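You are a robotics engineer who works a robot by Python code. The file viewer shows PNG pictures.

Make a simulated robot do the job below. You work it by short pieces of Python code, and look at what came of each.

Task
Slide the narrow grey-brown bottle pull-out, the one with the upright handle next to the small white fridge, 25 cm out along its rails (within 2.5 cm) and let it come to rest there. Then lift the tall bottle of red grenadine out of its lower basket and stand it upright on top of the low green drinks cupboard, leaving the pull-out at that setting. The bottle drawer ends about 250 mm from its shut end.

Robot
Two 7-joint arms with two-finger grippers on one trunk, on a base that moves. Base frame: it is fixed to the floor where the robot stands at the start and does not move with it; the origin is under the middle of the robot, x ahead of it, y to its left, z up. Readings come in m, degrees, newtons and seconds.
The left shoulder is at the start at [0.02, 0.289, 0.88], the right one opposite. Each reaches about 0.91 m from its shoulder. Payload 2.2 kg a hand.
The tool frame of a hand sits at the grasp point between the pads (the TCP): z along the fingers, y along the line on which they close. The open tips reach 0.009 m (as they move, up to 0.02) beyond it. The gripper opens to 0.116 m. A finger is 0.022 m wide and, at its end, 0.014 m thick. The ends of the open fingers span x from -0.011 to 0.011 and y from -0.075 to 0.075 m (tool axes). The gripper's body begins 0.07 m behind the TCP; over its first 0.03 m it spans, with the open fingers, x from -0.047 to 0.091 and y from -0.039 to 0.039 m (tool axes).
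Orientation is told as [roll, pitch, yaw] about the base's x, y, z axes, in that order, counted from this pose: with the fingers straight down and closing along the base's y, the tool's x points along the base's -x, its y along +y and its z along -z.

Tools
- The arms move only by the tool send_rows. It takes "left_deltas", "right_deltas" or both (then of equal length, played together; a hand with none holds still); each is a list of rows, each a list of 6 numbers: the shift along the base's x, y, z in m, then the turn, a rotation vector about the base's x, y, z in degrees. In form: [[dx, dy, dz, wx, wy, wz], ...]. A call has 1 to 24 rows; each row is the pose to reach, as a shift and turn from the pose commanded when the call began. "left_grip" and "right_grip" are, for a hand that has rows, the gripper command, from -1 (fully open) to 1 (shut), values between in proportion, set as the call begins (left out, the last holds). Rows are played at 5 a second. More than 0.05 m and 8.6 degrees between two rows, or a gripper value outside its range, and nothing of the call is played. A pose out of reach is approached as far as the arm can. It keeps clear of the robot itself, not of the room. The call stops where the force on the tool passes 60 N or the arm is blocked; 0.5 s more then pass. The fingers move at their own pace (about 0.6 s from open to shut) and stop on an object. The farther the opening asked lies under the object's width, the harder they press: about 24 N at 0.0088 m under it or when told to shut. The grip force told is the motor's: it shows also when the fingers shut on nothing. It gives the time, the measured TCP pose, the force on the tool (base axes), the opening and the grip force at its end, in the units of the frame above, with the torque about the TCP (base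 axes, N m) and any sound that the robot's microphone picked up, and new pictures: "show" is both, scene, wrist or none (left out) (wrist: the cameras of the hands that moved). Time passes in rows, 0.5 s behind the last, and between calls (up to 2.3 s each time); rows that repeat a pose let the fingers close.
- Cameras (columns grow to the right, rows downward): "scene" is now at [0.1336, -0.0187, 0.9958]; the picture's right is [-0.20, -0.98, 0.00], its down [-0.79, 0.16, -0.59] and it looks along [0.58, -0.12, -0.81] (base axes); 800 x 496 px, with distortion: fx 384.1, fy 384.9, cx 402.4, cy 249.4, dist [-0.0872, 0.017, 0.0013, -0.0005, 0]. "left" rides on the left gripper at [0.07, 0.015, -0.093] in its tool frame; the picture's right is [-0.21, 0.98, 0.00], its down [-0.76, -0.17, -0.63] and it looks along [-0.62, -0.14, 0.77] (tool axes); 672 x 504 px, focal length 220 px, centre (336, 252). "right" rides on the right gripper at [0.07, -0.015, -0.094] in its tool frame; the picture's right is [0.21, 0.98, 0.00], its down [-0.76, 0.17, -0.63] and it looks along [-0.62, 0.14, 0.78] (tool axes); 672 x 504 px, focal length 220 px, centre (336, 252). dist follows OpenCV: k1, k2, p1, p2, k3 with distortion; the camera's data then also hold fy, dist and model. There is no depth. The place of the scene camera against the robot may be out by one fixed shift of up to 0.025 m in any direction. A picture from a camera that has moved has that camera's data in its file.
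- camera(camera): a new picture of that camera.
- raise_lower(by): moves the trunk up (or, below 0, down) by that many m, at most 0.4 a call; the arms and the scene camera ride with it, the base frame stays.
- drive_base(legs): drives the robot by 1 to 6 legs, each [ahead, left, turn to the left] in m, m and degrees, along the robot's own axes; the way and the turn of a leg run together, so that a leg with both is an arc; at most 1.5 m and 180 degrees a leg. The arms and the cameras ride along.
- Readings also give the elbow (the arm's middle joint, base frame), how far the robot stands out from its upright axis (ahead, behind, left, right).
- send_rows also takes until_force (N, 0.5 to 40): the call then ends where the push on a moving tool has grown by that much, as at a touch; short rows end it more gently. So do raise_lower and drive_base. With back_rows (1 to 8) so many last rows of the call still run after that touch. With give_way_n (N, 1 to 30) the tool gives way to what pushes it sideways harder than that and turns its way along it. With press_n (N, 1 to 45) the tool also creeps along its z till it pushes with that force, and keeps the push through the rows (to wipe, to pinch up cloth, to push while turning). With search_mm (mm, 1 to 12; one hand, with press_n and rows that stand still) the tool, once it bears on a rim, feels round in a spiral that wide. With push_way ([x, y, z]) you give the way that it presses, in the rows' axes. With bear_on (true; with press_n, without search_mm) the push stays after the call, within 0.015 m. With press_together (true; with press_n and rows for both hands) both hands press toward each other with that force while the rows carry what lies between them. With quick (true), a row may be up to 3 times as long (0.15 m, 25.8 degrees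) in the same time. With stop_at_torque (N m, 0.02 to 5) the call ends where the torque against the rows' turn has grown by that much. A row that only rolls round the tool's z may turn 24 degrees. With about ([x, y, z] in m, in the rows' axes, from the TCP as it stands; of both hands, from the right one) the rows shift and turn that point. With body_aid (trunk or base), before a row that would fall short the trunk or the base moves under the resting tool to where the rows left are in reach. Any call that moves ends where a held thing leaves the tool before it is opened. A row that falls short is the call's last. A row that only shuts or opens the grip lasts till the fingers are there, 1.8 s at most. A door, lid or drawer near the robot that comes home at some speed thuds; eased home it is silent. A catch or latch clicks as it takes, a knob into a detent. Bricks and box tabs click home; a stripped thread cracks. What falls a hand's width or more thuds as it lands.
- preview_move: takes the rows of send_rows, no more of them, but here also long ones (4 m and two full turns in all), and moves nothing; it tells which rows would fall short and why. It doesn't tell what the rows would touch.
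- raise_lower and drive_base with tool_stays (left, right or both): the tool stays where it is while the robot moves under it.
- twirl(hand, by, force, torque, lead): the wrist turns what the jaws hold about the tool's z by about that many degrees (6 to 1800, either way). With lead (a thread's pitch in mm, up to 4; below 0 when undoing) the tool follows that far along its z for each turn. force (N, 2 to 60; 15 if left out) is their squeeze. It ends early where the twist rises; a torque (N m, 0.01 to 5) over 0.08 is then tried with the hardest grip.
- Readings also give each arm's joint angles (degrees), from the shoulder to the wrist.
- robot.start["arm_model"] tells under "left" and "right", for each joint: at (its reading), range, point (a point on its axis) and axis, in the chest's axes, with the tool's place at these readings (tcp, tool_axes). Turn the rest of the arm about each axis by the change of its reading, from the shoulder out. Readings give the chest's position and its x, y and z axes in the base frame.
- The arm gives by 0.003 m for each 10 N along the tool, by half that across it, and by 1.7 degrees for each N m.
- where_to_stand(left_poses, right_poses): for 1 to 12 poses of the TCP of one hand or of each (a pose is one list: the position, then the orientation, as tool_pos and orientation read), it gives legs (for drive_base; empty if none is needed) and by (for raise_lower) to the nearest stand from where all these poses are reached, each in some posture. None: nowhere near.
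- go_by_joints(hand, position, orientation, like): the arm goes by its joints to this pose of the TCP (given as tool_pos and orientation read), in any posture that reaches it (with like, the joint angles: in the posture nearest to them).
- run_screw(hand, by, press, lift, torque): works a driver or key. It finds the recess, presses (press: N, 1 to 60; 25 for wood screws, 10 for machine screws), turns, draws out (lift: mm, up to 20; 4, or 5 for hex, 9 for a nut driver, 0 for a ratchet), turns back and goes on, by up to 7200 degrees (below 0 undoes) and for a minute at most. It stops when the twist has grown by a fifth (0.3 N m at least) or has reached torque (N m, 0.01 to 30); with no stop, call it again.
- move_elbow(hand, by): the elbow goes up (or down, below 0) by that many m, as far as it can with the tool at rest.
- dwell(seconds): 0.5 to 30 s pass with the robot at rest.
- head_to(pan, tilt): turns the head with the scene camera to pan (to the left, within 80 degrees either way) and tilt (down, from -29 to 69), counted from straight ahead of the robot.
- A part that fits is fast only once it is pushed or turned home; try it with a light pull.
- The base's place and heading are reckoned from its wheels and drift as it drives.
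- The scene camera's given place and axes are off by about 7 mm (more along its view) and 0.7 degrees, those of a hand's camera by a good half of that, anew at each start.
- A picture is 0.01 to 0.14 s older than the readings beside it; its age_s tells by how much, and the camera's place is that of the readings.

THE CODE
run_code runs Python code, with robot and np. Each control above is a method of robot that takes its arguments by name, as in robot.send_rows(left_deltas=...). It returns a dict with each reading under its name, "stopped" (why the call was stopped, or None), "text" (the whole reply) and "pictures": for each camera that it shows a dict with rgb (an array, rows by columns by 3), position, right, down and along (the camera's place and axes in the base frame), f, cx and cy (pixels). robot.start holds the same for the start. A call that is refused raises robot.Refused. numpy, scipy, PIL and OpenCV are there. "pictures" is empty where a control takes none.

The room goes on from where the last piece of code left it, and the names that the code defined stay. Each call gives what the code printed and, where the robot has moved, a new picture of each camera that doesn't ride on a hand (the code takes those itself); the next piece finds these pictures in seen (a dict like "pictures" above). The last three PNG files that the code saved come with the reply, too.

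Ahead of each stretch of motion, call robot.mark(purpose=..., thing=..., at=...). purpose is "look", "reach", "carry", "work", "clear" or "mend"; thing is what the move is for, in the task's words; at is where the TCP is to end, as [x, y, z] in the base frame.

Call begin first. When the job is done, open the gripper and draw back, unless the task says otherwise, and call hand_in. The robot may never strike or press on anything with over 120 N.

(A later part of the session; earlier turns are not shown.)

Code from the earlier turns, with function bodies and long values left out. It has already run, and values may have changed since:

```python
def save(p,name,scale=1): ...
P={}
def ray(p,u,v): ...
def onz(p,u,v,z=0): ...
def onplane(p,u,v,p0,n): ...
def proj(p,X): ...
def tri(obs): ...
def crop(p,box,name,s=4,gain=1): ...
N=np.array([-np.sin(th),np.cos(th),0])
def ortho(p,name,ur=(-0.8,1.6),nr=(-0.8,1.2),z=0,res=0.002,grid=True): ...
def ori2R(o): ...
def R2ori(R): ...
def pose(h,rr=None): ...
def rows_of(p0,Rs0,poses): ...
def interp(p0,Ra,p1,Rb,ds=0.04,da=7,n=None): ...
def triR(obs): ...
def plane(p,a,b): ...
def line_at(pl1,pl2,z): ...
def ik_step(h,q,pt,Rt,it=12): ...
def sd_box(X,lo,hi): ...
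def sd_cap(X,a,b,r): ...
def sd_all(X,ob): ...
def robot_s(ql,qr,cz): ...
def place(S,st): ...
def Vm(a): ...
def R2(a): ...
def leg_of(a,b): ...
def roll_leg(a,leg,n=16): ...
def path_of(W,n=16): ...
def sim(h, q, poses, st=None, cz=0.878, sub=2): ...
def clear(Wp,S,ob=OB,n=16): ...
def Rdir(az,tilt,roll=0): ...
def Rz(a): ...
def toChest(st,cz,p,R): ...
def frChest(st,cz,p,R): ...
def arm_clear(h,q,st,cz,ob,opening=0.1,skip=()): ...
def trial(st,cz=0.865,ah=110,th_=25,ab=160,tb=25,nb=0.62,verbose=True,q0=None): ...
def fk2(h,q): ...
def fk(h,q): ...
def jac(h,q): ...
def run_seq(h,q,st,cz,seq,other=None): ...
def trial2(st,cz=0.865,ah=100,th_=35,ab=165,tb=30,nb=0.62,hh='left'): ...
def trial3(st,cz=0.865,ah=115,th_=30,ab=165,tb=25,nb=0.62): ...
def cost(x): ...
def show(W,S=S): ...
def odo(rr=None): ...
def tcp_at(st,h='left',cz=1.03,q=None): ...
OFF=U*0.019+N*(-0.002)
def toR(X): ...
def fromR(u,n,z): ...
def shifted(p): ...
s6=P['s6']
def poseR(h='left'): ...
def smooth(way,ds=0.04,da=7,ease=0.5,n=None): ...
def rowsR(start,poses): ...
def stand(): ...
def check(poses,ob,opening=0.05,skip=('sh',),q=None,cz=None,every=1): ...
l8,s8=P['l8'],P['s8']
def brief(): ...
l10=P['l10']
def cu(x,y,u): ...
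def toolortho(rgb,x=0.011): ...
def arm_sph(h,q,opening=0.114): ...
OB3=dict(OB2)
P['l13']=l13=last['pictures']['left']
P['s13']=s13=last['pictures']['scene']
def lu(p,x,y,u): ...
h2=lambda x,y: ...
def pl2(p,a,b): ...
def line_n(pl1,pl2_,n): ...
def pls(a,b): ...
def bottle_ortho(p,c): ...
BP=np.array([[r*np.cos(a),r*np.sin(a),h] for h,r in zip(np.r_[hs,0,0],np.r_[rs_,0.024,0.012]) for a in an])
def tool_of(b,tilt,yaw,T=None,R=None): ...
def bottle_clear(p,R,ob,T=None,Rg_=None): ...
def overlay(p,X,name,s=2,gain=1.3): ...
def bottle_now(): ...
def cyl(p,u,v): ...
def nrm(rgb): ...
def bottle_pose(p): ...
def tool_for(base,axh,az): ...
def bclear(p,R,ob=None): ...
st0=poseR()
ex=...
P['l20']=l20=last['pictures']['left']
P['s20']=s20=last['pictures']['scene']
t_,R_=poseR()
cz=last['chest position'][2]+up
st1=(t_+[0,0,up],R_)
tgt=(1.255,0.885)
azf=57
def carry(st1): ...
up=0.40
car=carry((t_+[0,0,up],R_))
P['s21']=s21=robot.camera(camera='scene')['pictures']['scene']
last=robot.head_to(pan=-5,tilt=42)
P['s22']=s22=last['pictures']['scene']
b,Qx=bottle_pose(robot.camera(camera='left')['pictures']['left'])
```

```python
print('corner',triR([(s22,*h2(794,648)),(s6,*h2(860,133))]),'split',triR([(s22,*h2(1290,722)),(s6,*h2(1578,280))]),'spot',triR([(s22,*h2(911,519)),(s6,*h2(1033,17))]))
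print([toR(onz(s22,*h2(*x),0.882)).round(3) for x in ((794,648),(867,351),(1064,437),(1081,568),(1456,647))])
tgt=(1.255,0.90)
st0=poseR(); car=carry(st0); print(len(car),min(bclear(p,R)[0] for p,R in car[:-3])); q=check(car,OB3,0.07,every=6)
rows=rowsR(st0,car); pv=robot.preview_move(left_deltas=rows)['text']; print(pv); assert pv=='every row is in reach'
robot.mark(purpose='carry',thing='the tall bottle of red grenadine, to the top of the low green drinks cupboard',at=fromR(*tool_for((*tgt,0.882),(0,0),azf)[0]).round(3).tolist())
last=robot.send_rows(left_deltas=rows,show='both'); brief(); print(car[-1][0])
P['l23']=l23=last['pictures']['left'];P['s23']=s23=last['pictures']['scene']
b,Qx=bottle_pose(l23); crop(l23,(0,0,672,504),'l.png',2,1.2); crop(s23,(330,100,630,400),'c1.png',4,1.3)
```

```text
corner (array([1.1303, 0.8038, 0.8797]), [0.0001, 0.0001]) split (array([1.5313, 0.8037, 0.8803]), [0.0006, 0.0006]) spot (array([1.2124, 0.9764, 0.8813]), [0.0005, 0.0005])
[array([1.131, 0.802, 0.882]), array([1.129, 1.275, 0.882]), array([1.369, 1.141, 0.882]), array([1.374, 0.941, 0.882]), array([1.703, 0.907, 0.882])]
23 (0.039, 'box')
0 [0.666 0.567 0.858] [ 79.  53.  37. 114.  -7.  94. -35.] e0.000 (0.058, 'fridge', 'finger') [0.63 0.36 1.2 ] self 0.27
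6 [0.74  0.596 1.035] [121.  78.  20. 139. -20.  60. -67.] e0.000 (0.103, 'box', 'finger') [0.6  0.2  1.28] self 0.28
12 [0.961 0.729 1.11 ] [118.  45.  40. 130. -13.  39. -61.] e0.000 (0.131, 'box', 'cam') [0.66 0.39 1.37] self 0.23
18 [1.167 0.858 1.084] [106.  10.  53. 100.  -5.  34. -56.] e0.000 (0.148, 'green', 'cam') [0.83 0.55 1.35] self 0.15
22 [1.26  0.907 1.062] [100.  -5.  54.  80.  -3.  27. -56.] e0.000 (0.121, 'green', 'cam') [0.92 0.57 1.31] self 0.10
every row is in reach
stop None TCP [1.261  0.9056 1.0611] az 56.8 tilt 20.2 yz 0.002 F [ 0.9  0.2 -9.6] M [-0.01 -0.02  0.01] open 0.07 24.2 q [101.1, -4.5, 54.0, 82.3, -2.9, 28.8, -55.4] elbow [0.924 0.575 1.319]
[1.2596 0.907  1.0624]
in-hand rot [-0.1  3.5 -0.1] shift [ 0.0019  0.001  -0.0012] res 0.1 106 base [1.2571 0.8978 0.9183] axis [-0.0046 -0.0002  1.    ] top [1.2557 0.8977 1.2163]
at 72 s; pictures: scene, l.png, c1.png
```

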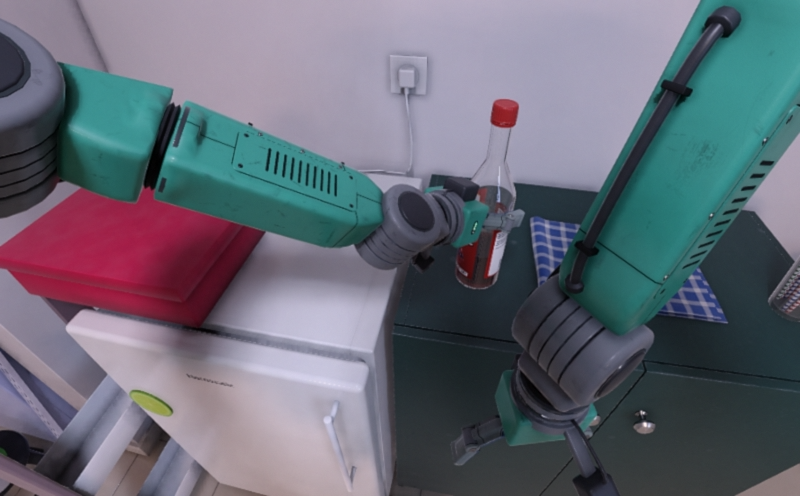

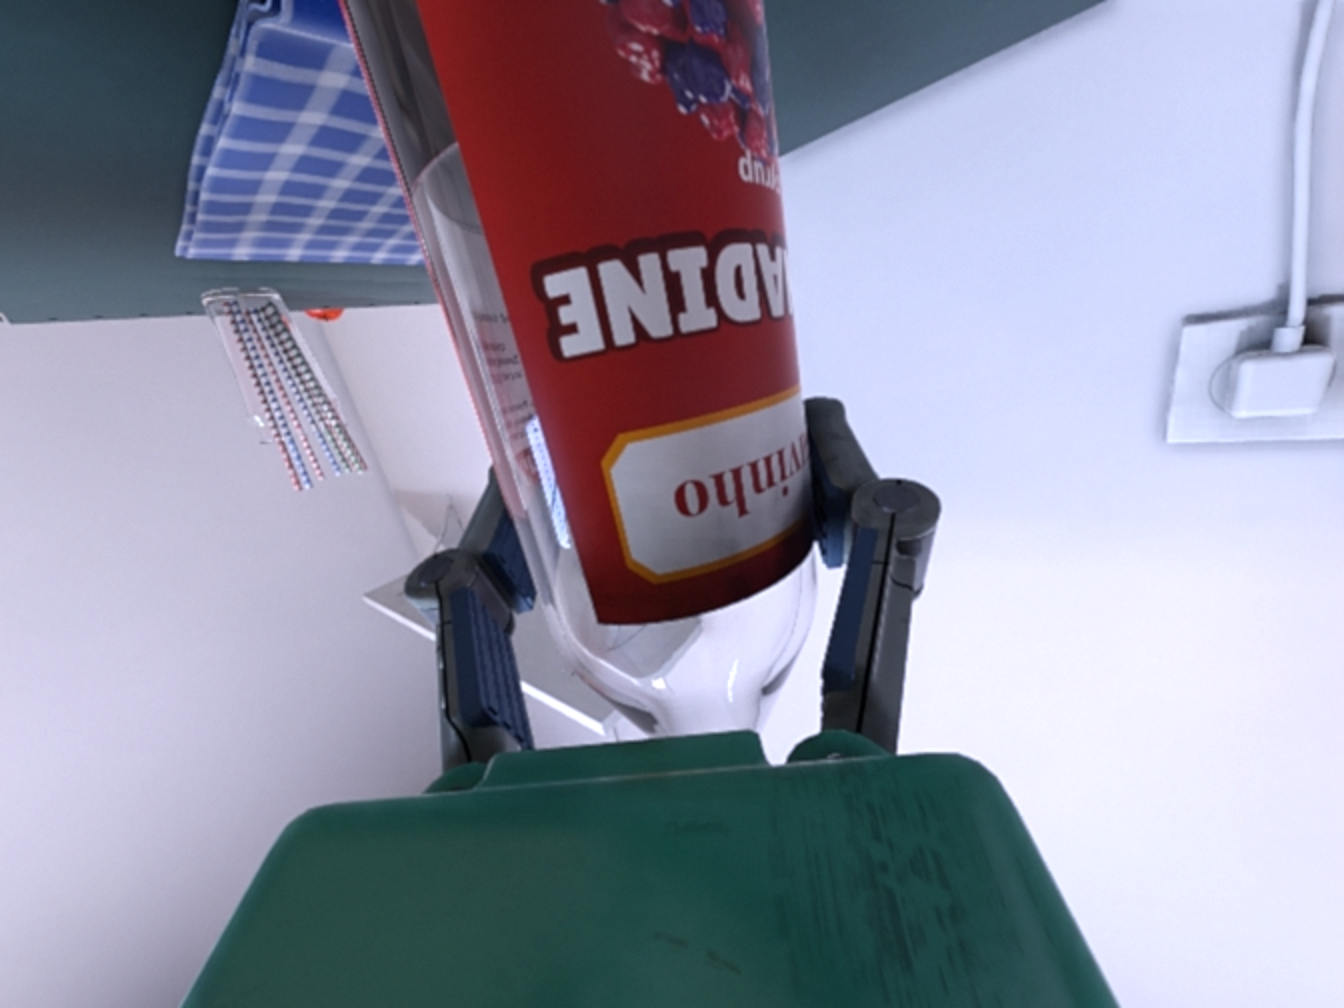

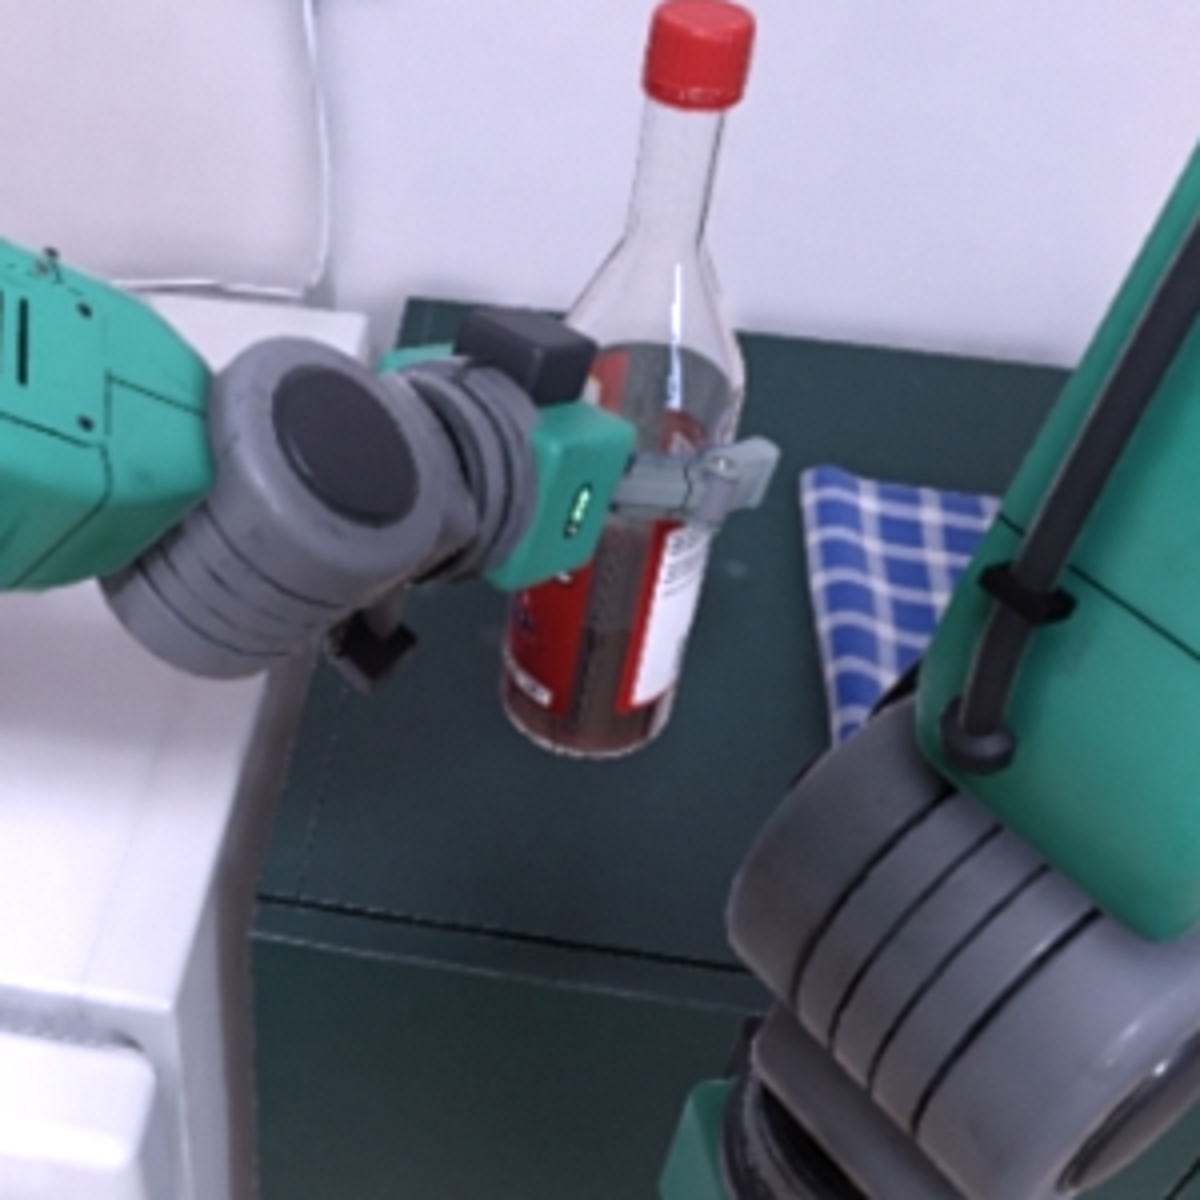

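```python
dz=np.r_[0.005,0.01,0.015,0.02,0.025,0.029,np.arange(0.032,0.066,0.0025)]
last=robot.send_rows(left_deltas=[[0,0,-float(d),0,0,0] for d in dz],until_force=5,show='both'); brief(); print(last['text'][:300])
P['l24']=l24=last['pictures']['left'];P['s24']=s24=last['pictures']['scene']
b,Qx=bottle_pose(l24); crop(s24,(330,100,630,400),'c1.png',4,1.3)
```

```text
stop stopped in row 13 (left hand): the force on the tool changed by as much as was asked; the commanded pose now lies on the row's line, as far along as the tool got TCP [1.2613 0.9062 1.0238] az 56.8 tilt 20.2 yz 0.001 F [ 0.2 -0.2 -8.5] M [-0.04  0.    0.02] open 0.07 24.5 q [95.0, -4.7, 54.5, 79.1, -7.3, 29.2, -55.8] elbow [0.921 0.578 1.282]
stopped in row 13 (left hand): the force on the tool changed by as much as was asked; the commanded pose now lies on the row's line, as far along as the tool got
time_s: 75.5
left_tool_pos: [1.5121, -0.4128, 1.0238]
left_orientation: [0.2, -69.8, 6.1]
left_contact_force: [0.0, -0.3, -8.5]
left_moment: [-0.02, 0.03, 0.02]
left_opening: 0.07
left_gripper_force: 24.5
left_joint angles: [95.0, -4.7, 54.5, 79.1, -7.3, 29.2, -55.8]
left_elbow: [1.0421, -0.3592, 1.
in-hand rot [-0.1  3.7 -0.1] shift [ 0.0035  0.0012 -0.0018] res 0.1 106 base [1.2567 0.8971 0.8797] axis [-0.005   0.0026  1.    ] top [1.2552 0.8979 1.1776]
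at 75 s; pictures: scene, c1.png
```

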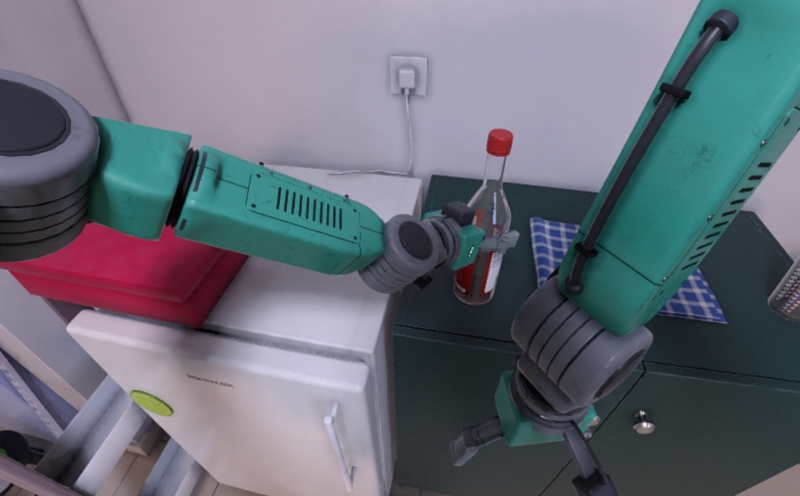

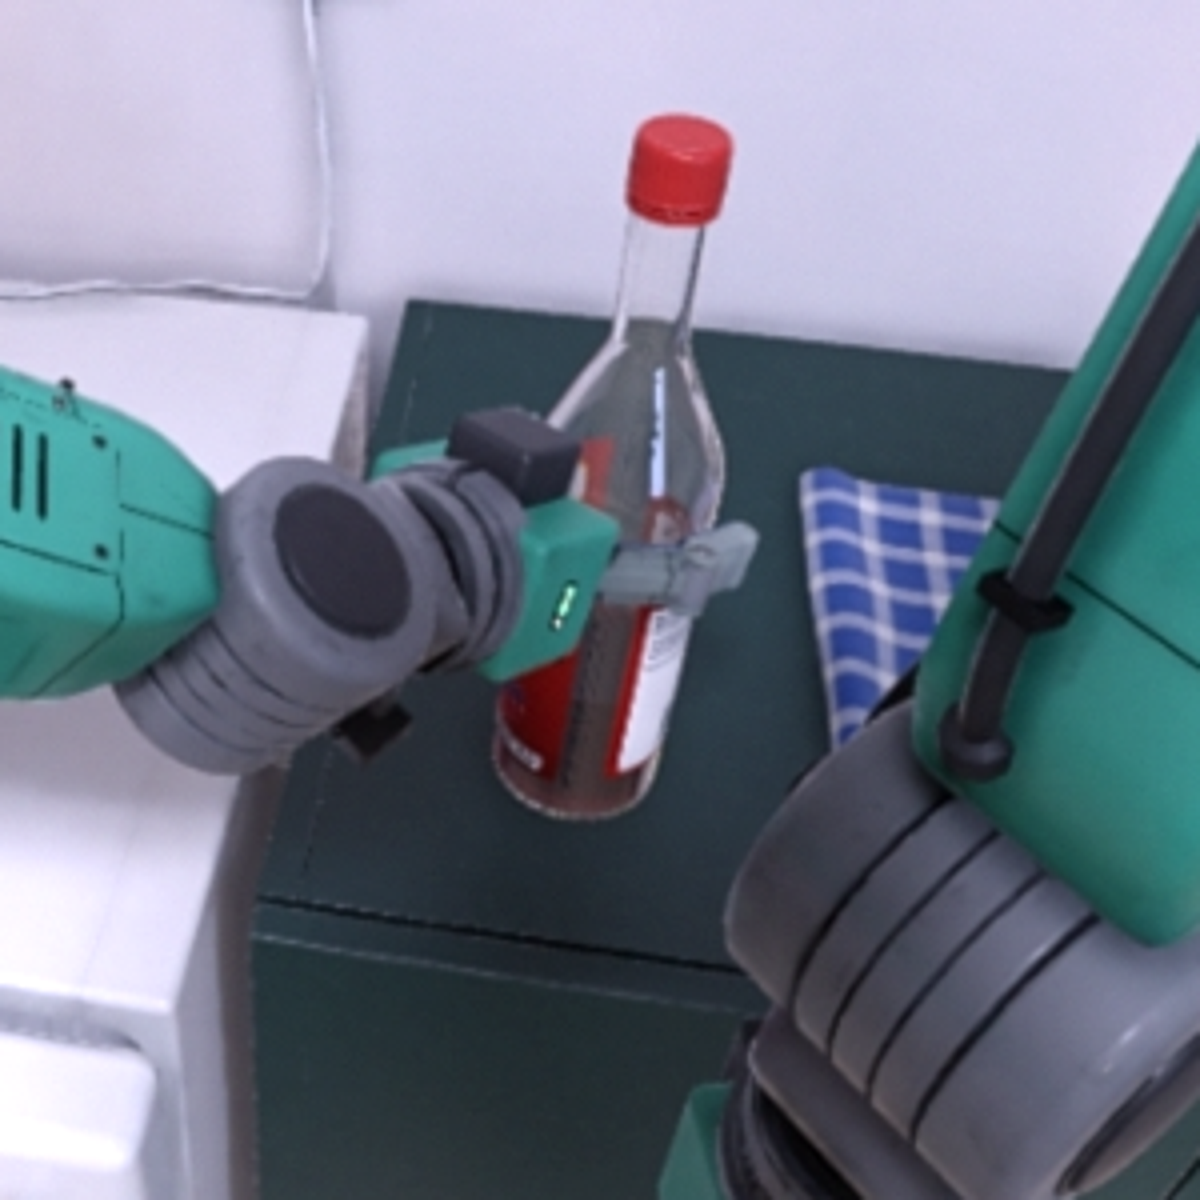

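```python
last=robot.send_rows(left_deltas=[[0,0,-0.0013,0,0,0],[0,0,-0.0025,0,0,0]]); brief()
if last['left_contact_force'][2]>-4.5:
    st0=poseR(); end=(st0[0]-0.15*st0[1][:,2],st0[1])
    robot.mark(purpose='clear',thing='the tall bottle of red grenadine',at=fromR(*end[0]).round(3).tolist())
    last=robot.send_rows(left_deltas=[[0]*6],left_grip=-1); brief()
    assert last['left_opening']>0.105
    last=robot.send_rows(left_deltas=rowsR(st0,smooth([st0,end],ds=0.03)),show='both'); brief()
    P['l25']=l25=last['pictures']['left'];P['s25']=s25=last['pictures']['scene']
    crop(l25,(0,0,672,504),'l.png',2,1.1); save(s25,'s25.png',2)
```

```text
stop None TCP [1.2609 0.9062 1.0238] az 56.8 tilt 20.1 yz -0.001 F [ 0.1  1.2 -2.6] M [-0.07 -0.07  0.06] open 0.07 23.5 q [94.9, -4.6, 54.6, 79.1, -7.6, 29.2, -55.7] elbow [0.919 0.579 1.278]
stop None TCP [1.2611 0.9059 1.0243] az 56.9 tilt 20.2 yz 0.001 F [-0.4 -0.8  0.1] M [ 0.03 -0.01 -0.04] open 0.1143 0.1 q [95.0, -4.7, 54.4, 79.1, -7.3, 29.2, -55.7] elbow [0.917 0.578 1.28 ]
left_mean force: [-0.27, 0.2, -1.87]
right_mean force: [-0.04, -0.03, -0.17]
stop None TCP [1.1829 0.788  1.0721] az 57.0 tilt 19.9 yz 0.006 F [-0.3  0.5  0.1] M [-0.01 -0.01  0.02] open 0.1143 0.0 q [106.0, 12.1, 52.6, 113.8, -7.6, 44.1, -57.3] elbow [0.817 0.541 1.343]
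at 80 s; pictures: scene, l.png, s25.png
```

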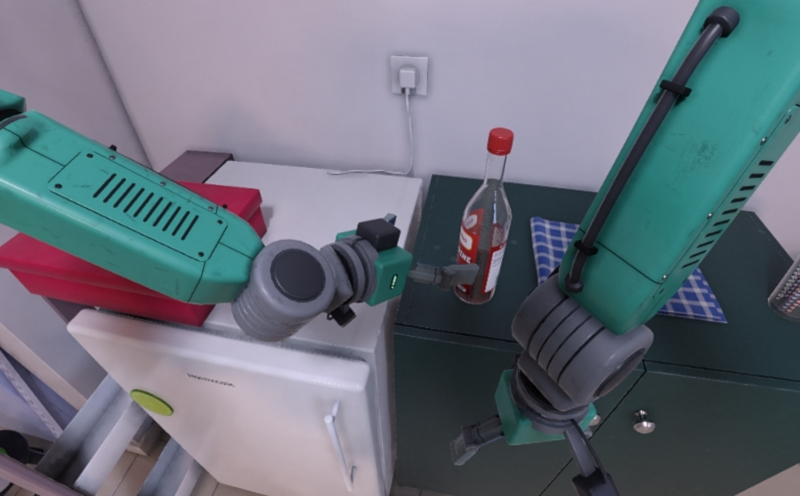

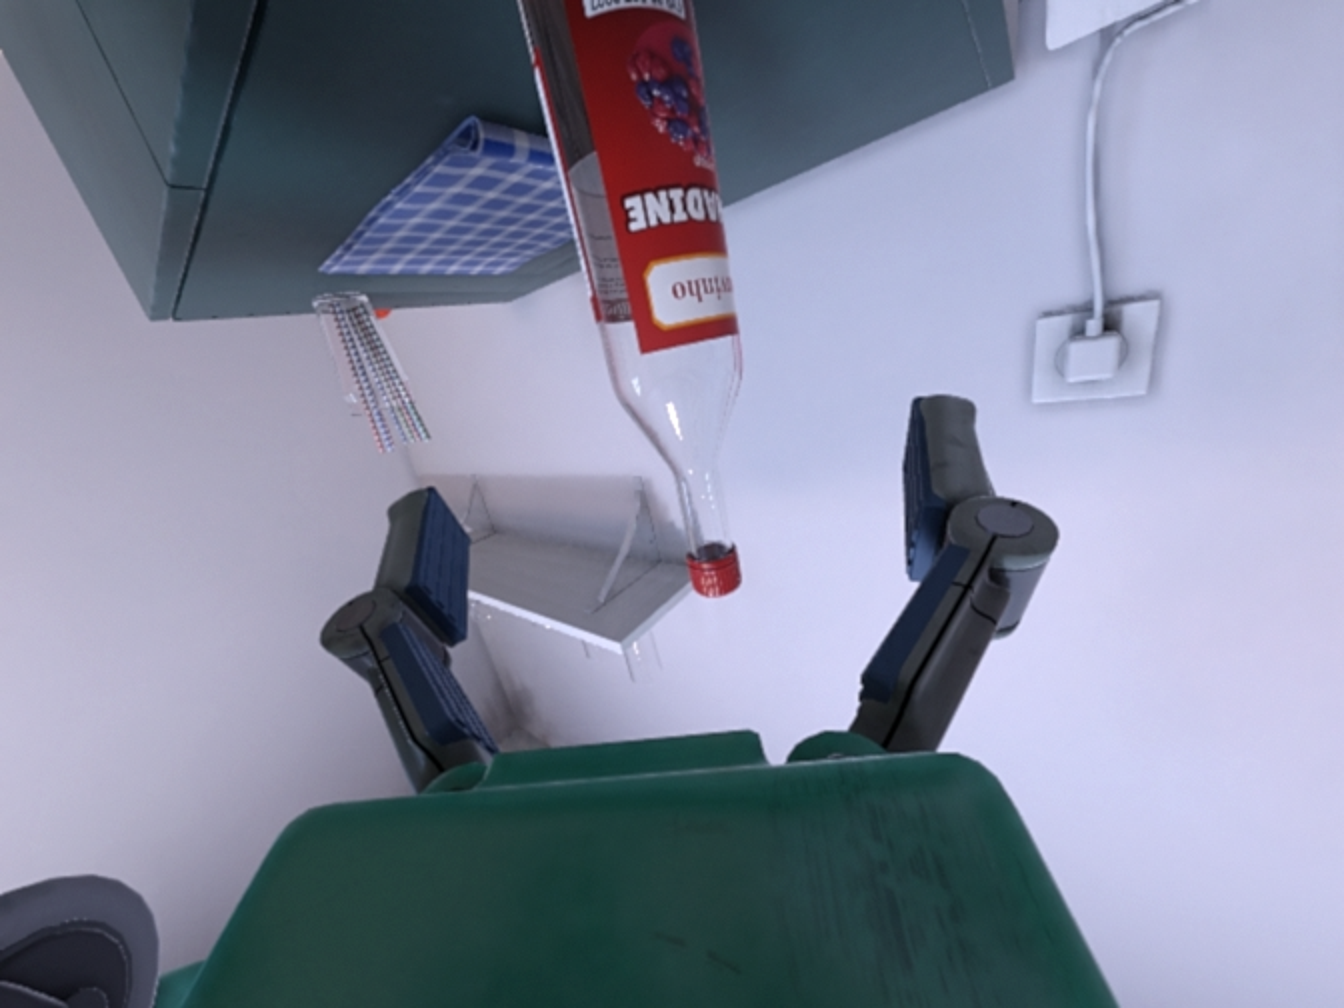

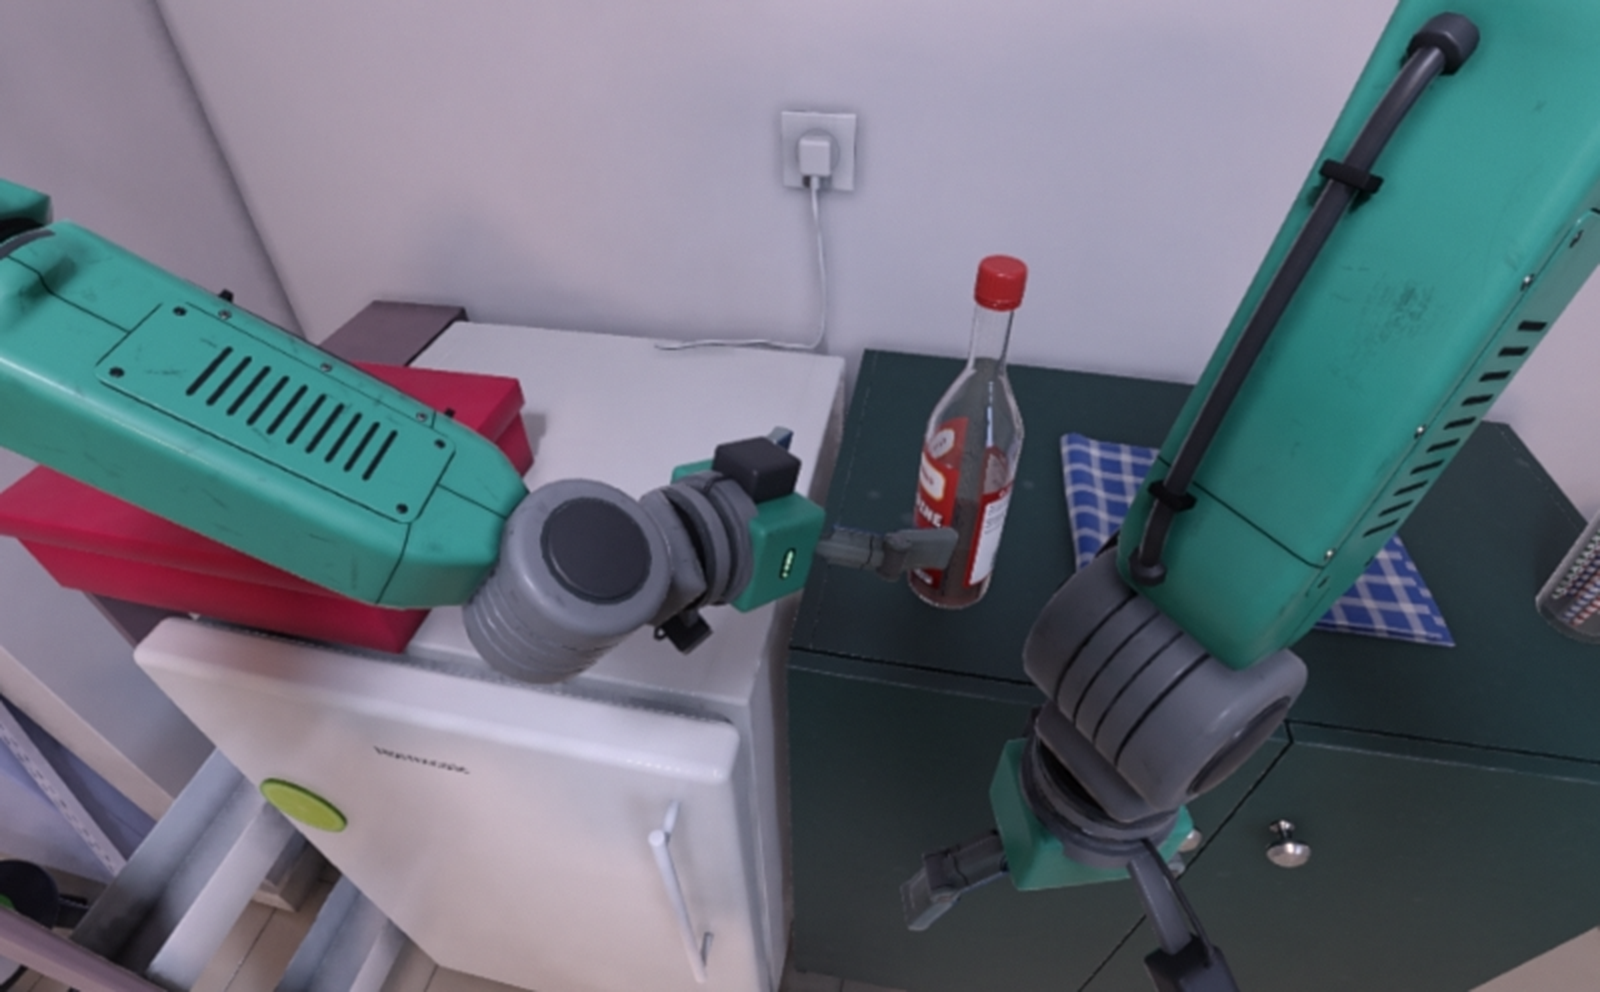

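```python
p=robot.camera(camera='scene')['pictures']['scene']
print('basket meets front now',toR(onz(p,*h2(147,976),0.582)),toR(onz(p,*h2(72,937),0.582)))
print('front foot after bottle out',toR(onz(s21,*h2(631,857),0.12)),'at release',toR(onz(s13,230+372/6,140+1352/6,0.12)))
print('handle shut',tri([(l8,*h2(686,542)),(l10,*h2(686,684))])[0]@N-OFF@N,'open',lu(l13,843,257,.488)[1])
crop(p,(0,360,220,496),'c1.png',6,1.3)
```

```text
basket meets front now [0.5379 0.4963 0.582 ] [0.43   0.5075 0.582 ]
front foot after bottle out [0.5564 0.4801 0.12  ] at release [0.5609 0.4805 0.12  ]
handle shut 0.7216357935990735 open 0.47201299452804574
at 80 s; pictures: c1.png
```

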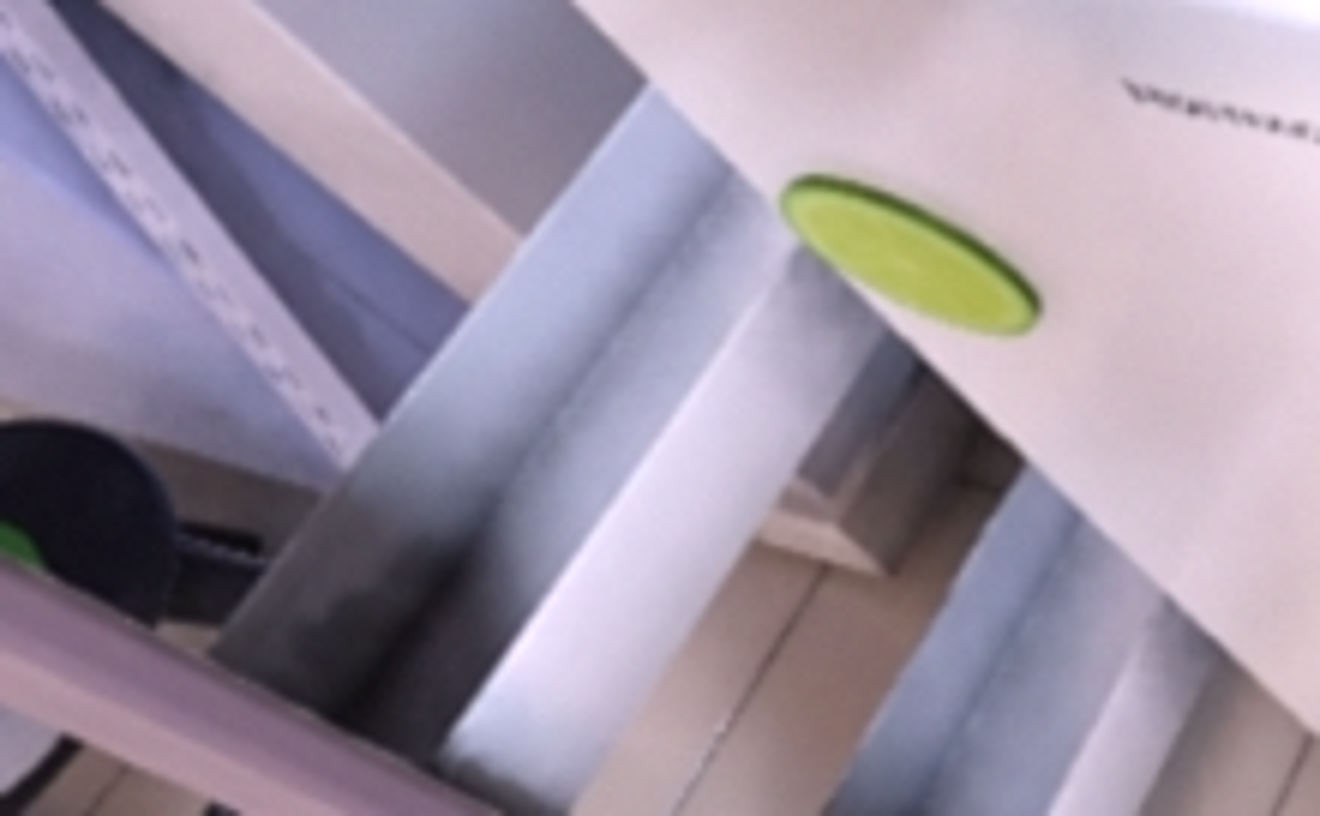

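Request:
hand_in()

```text
Handed in.
```

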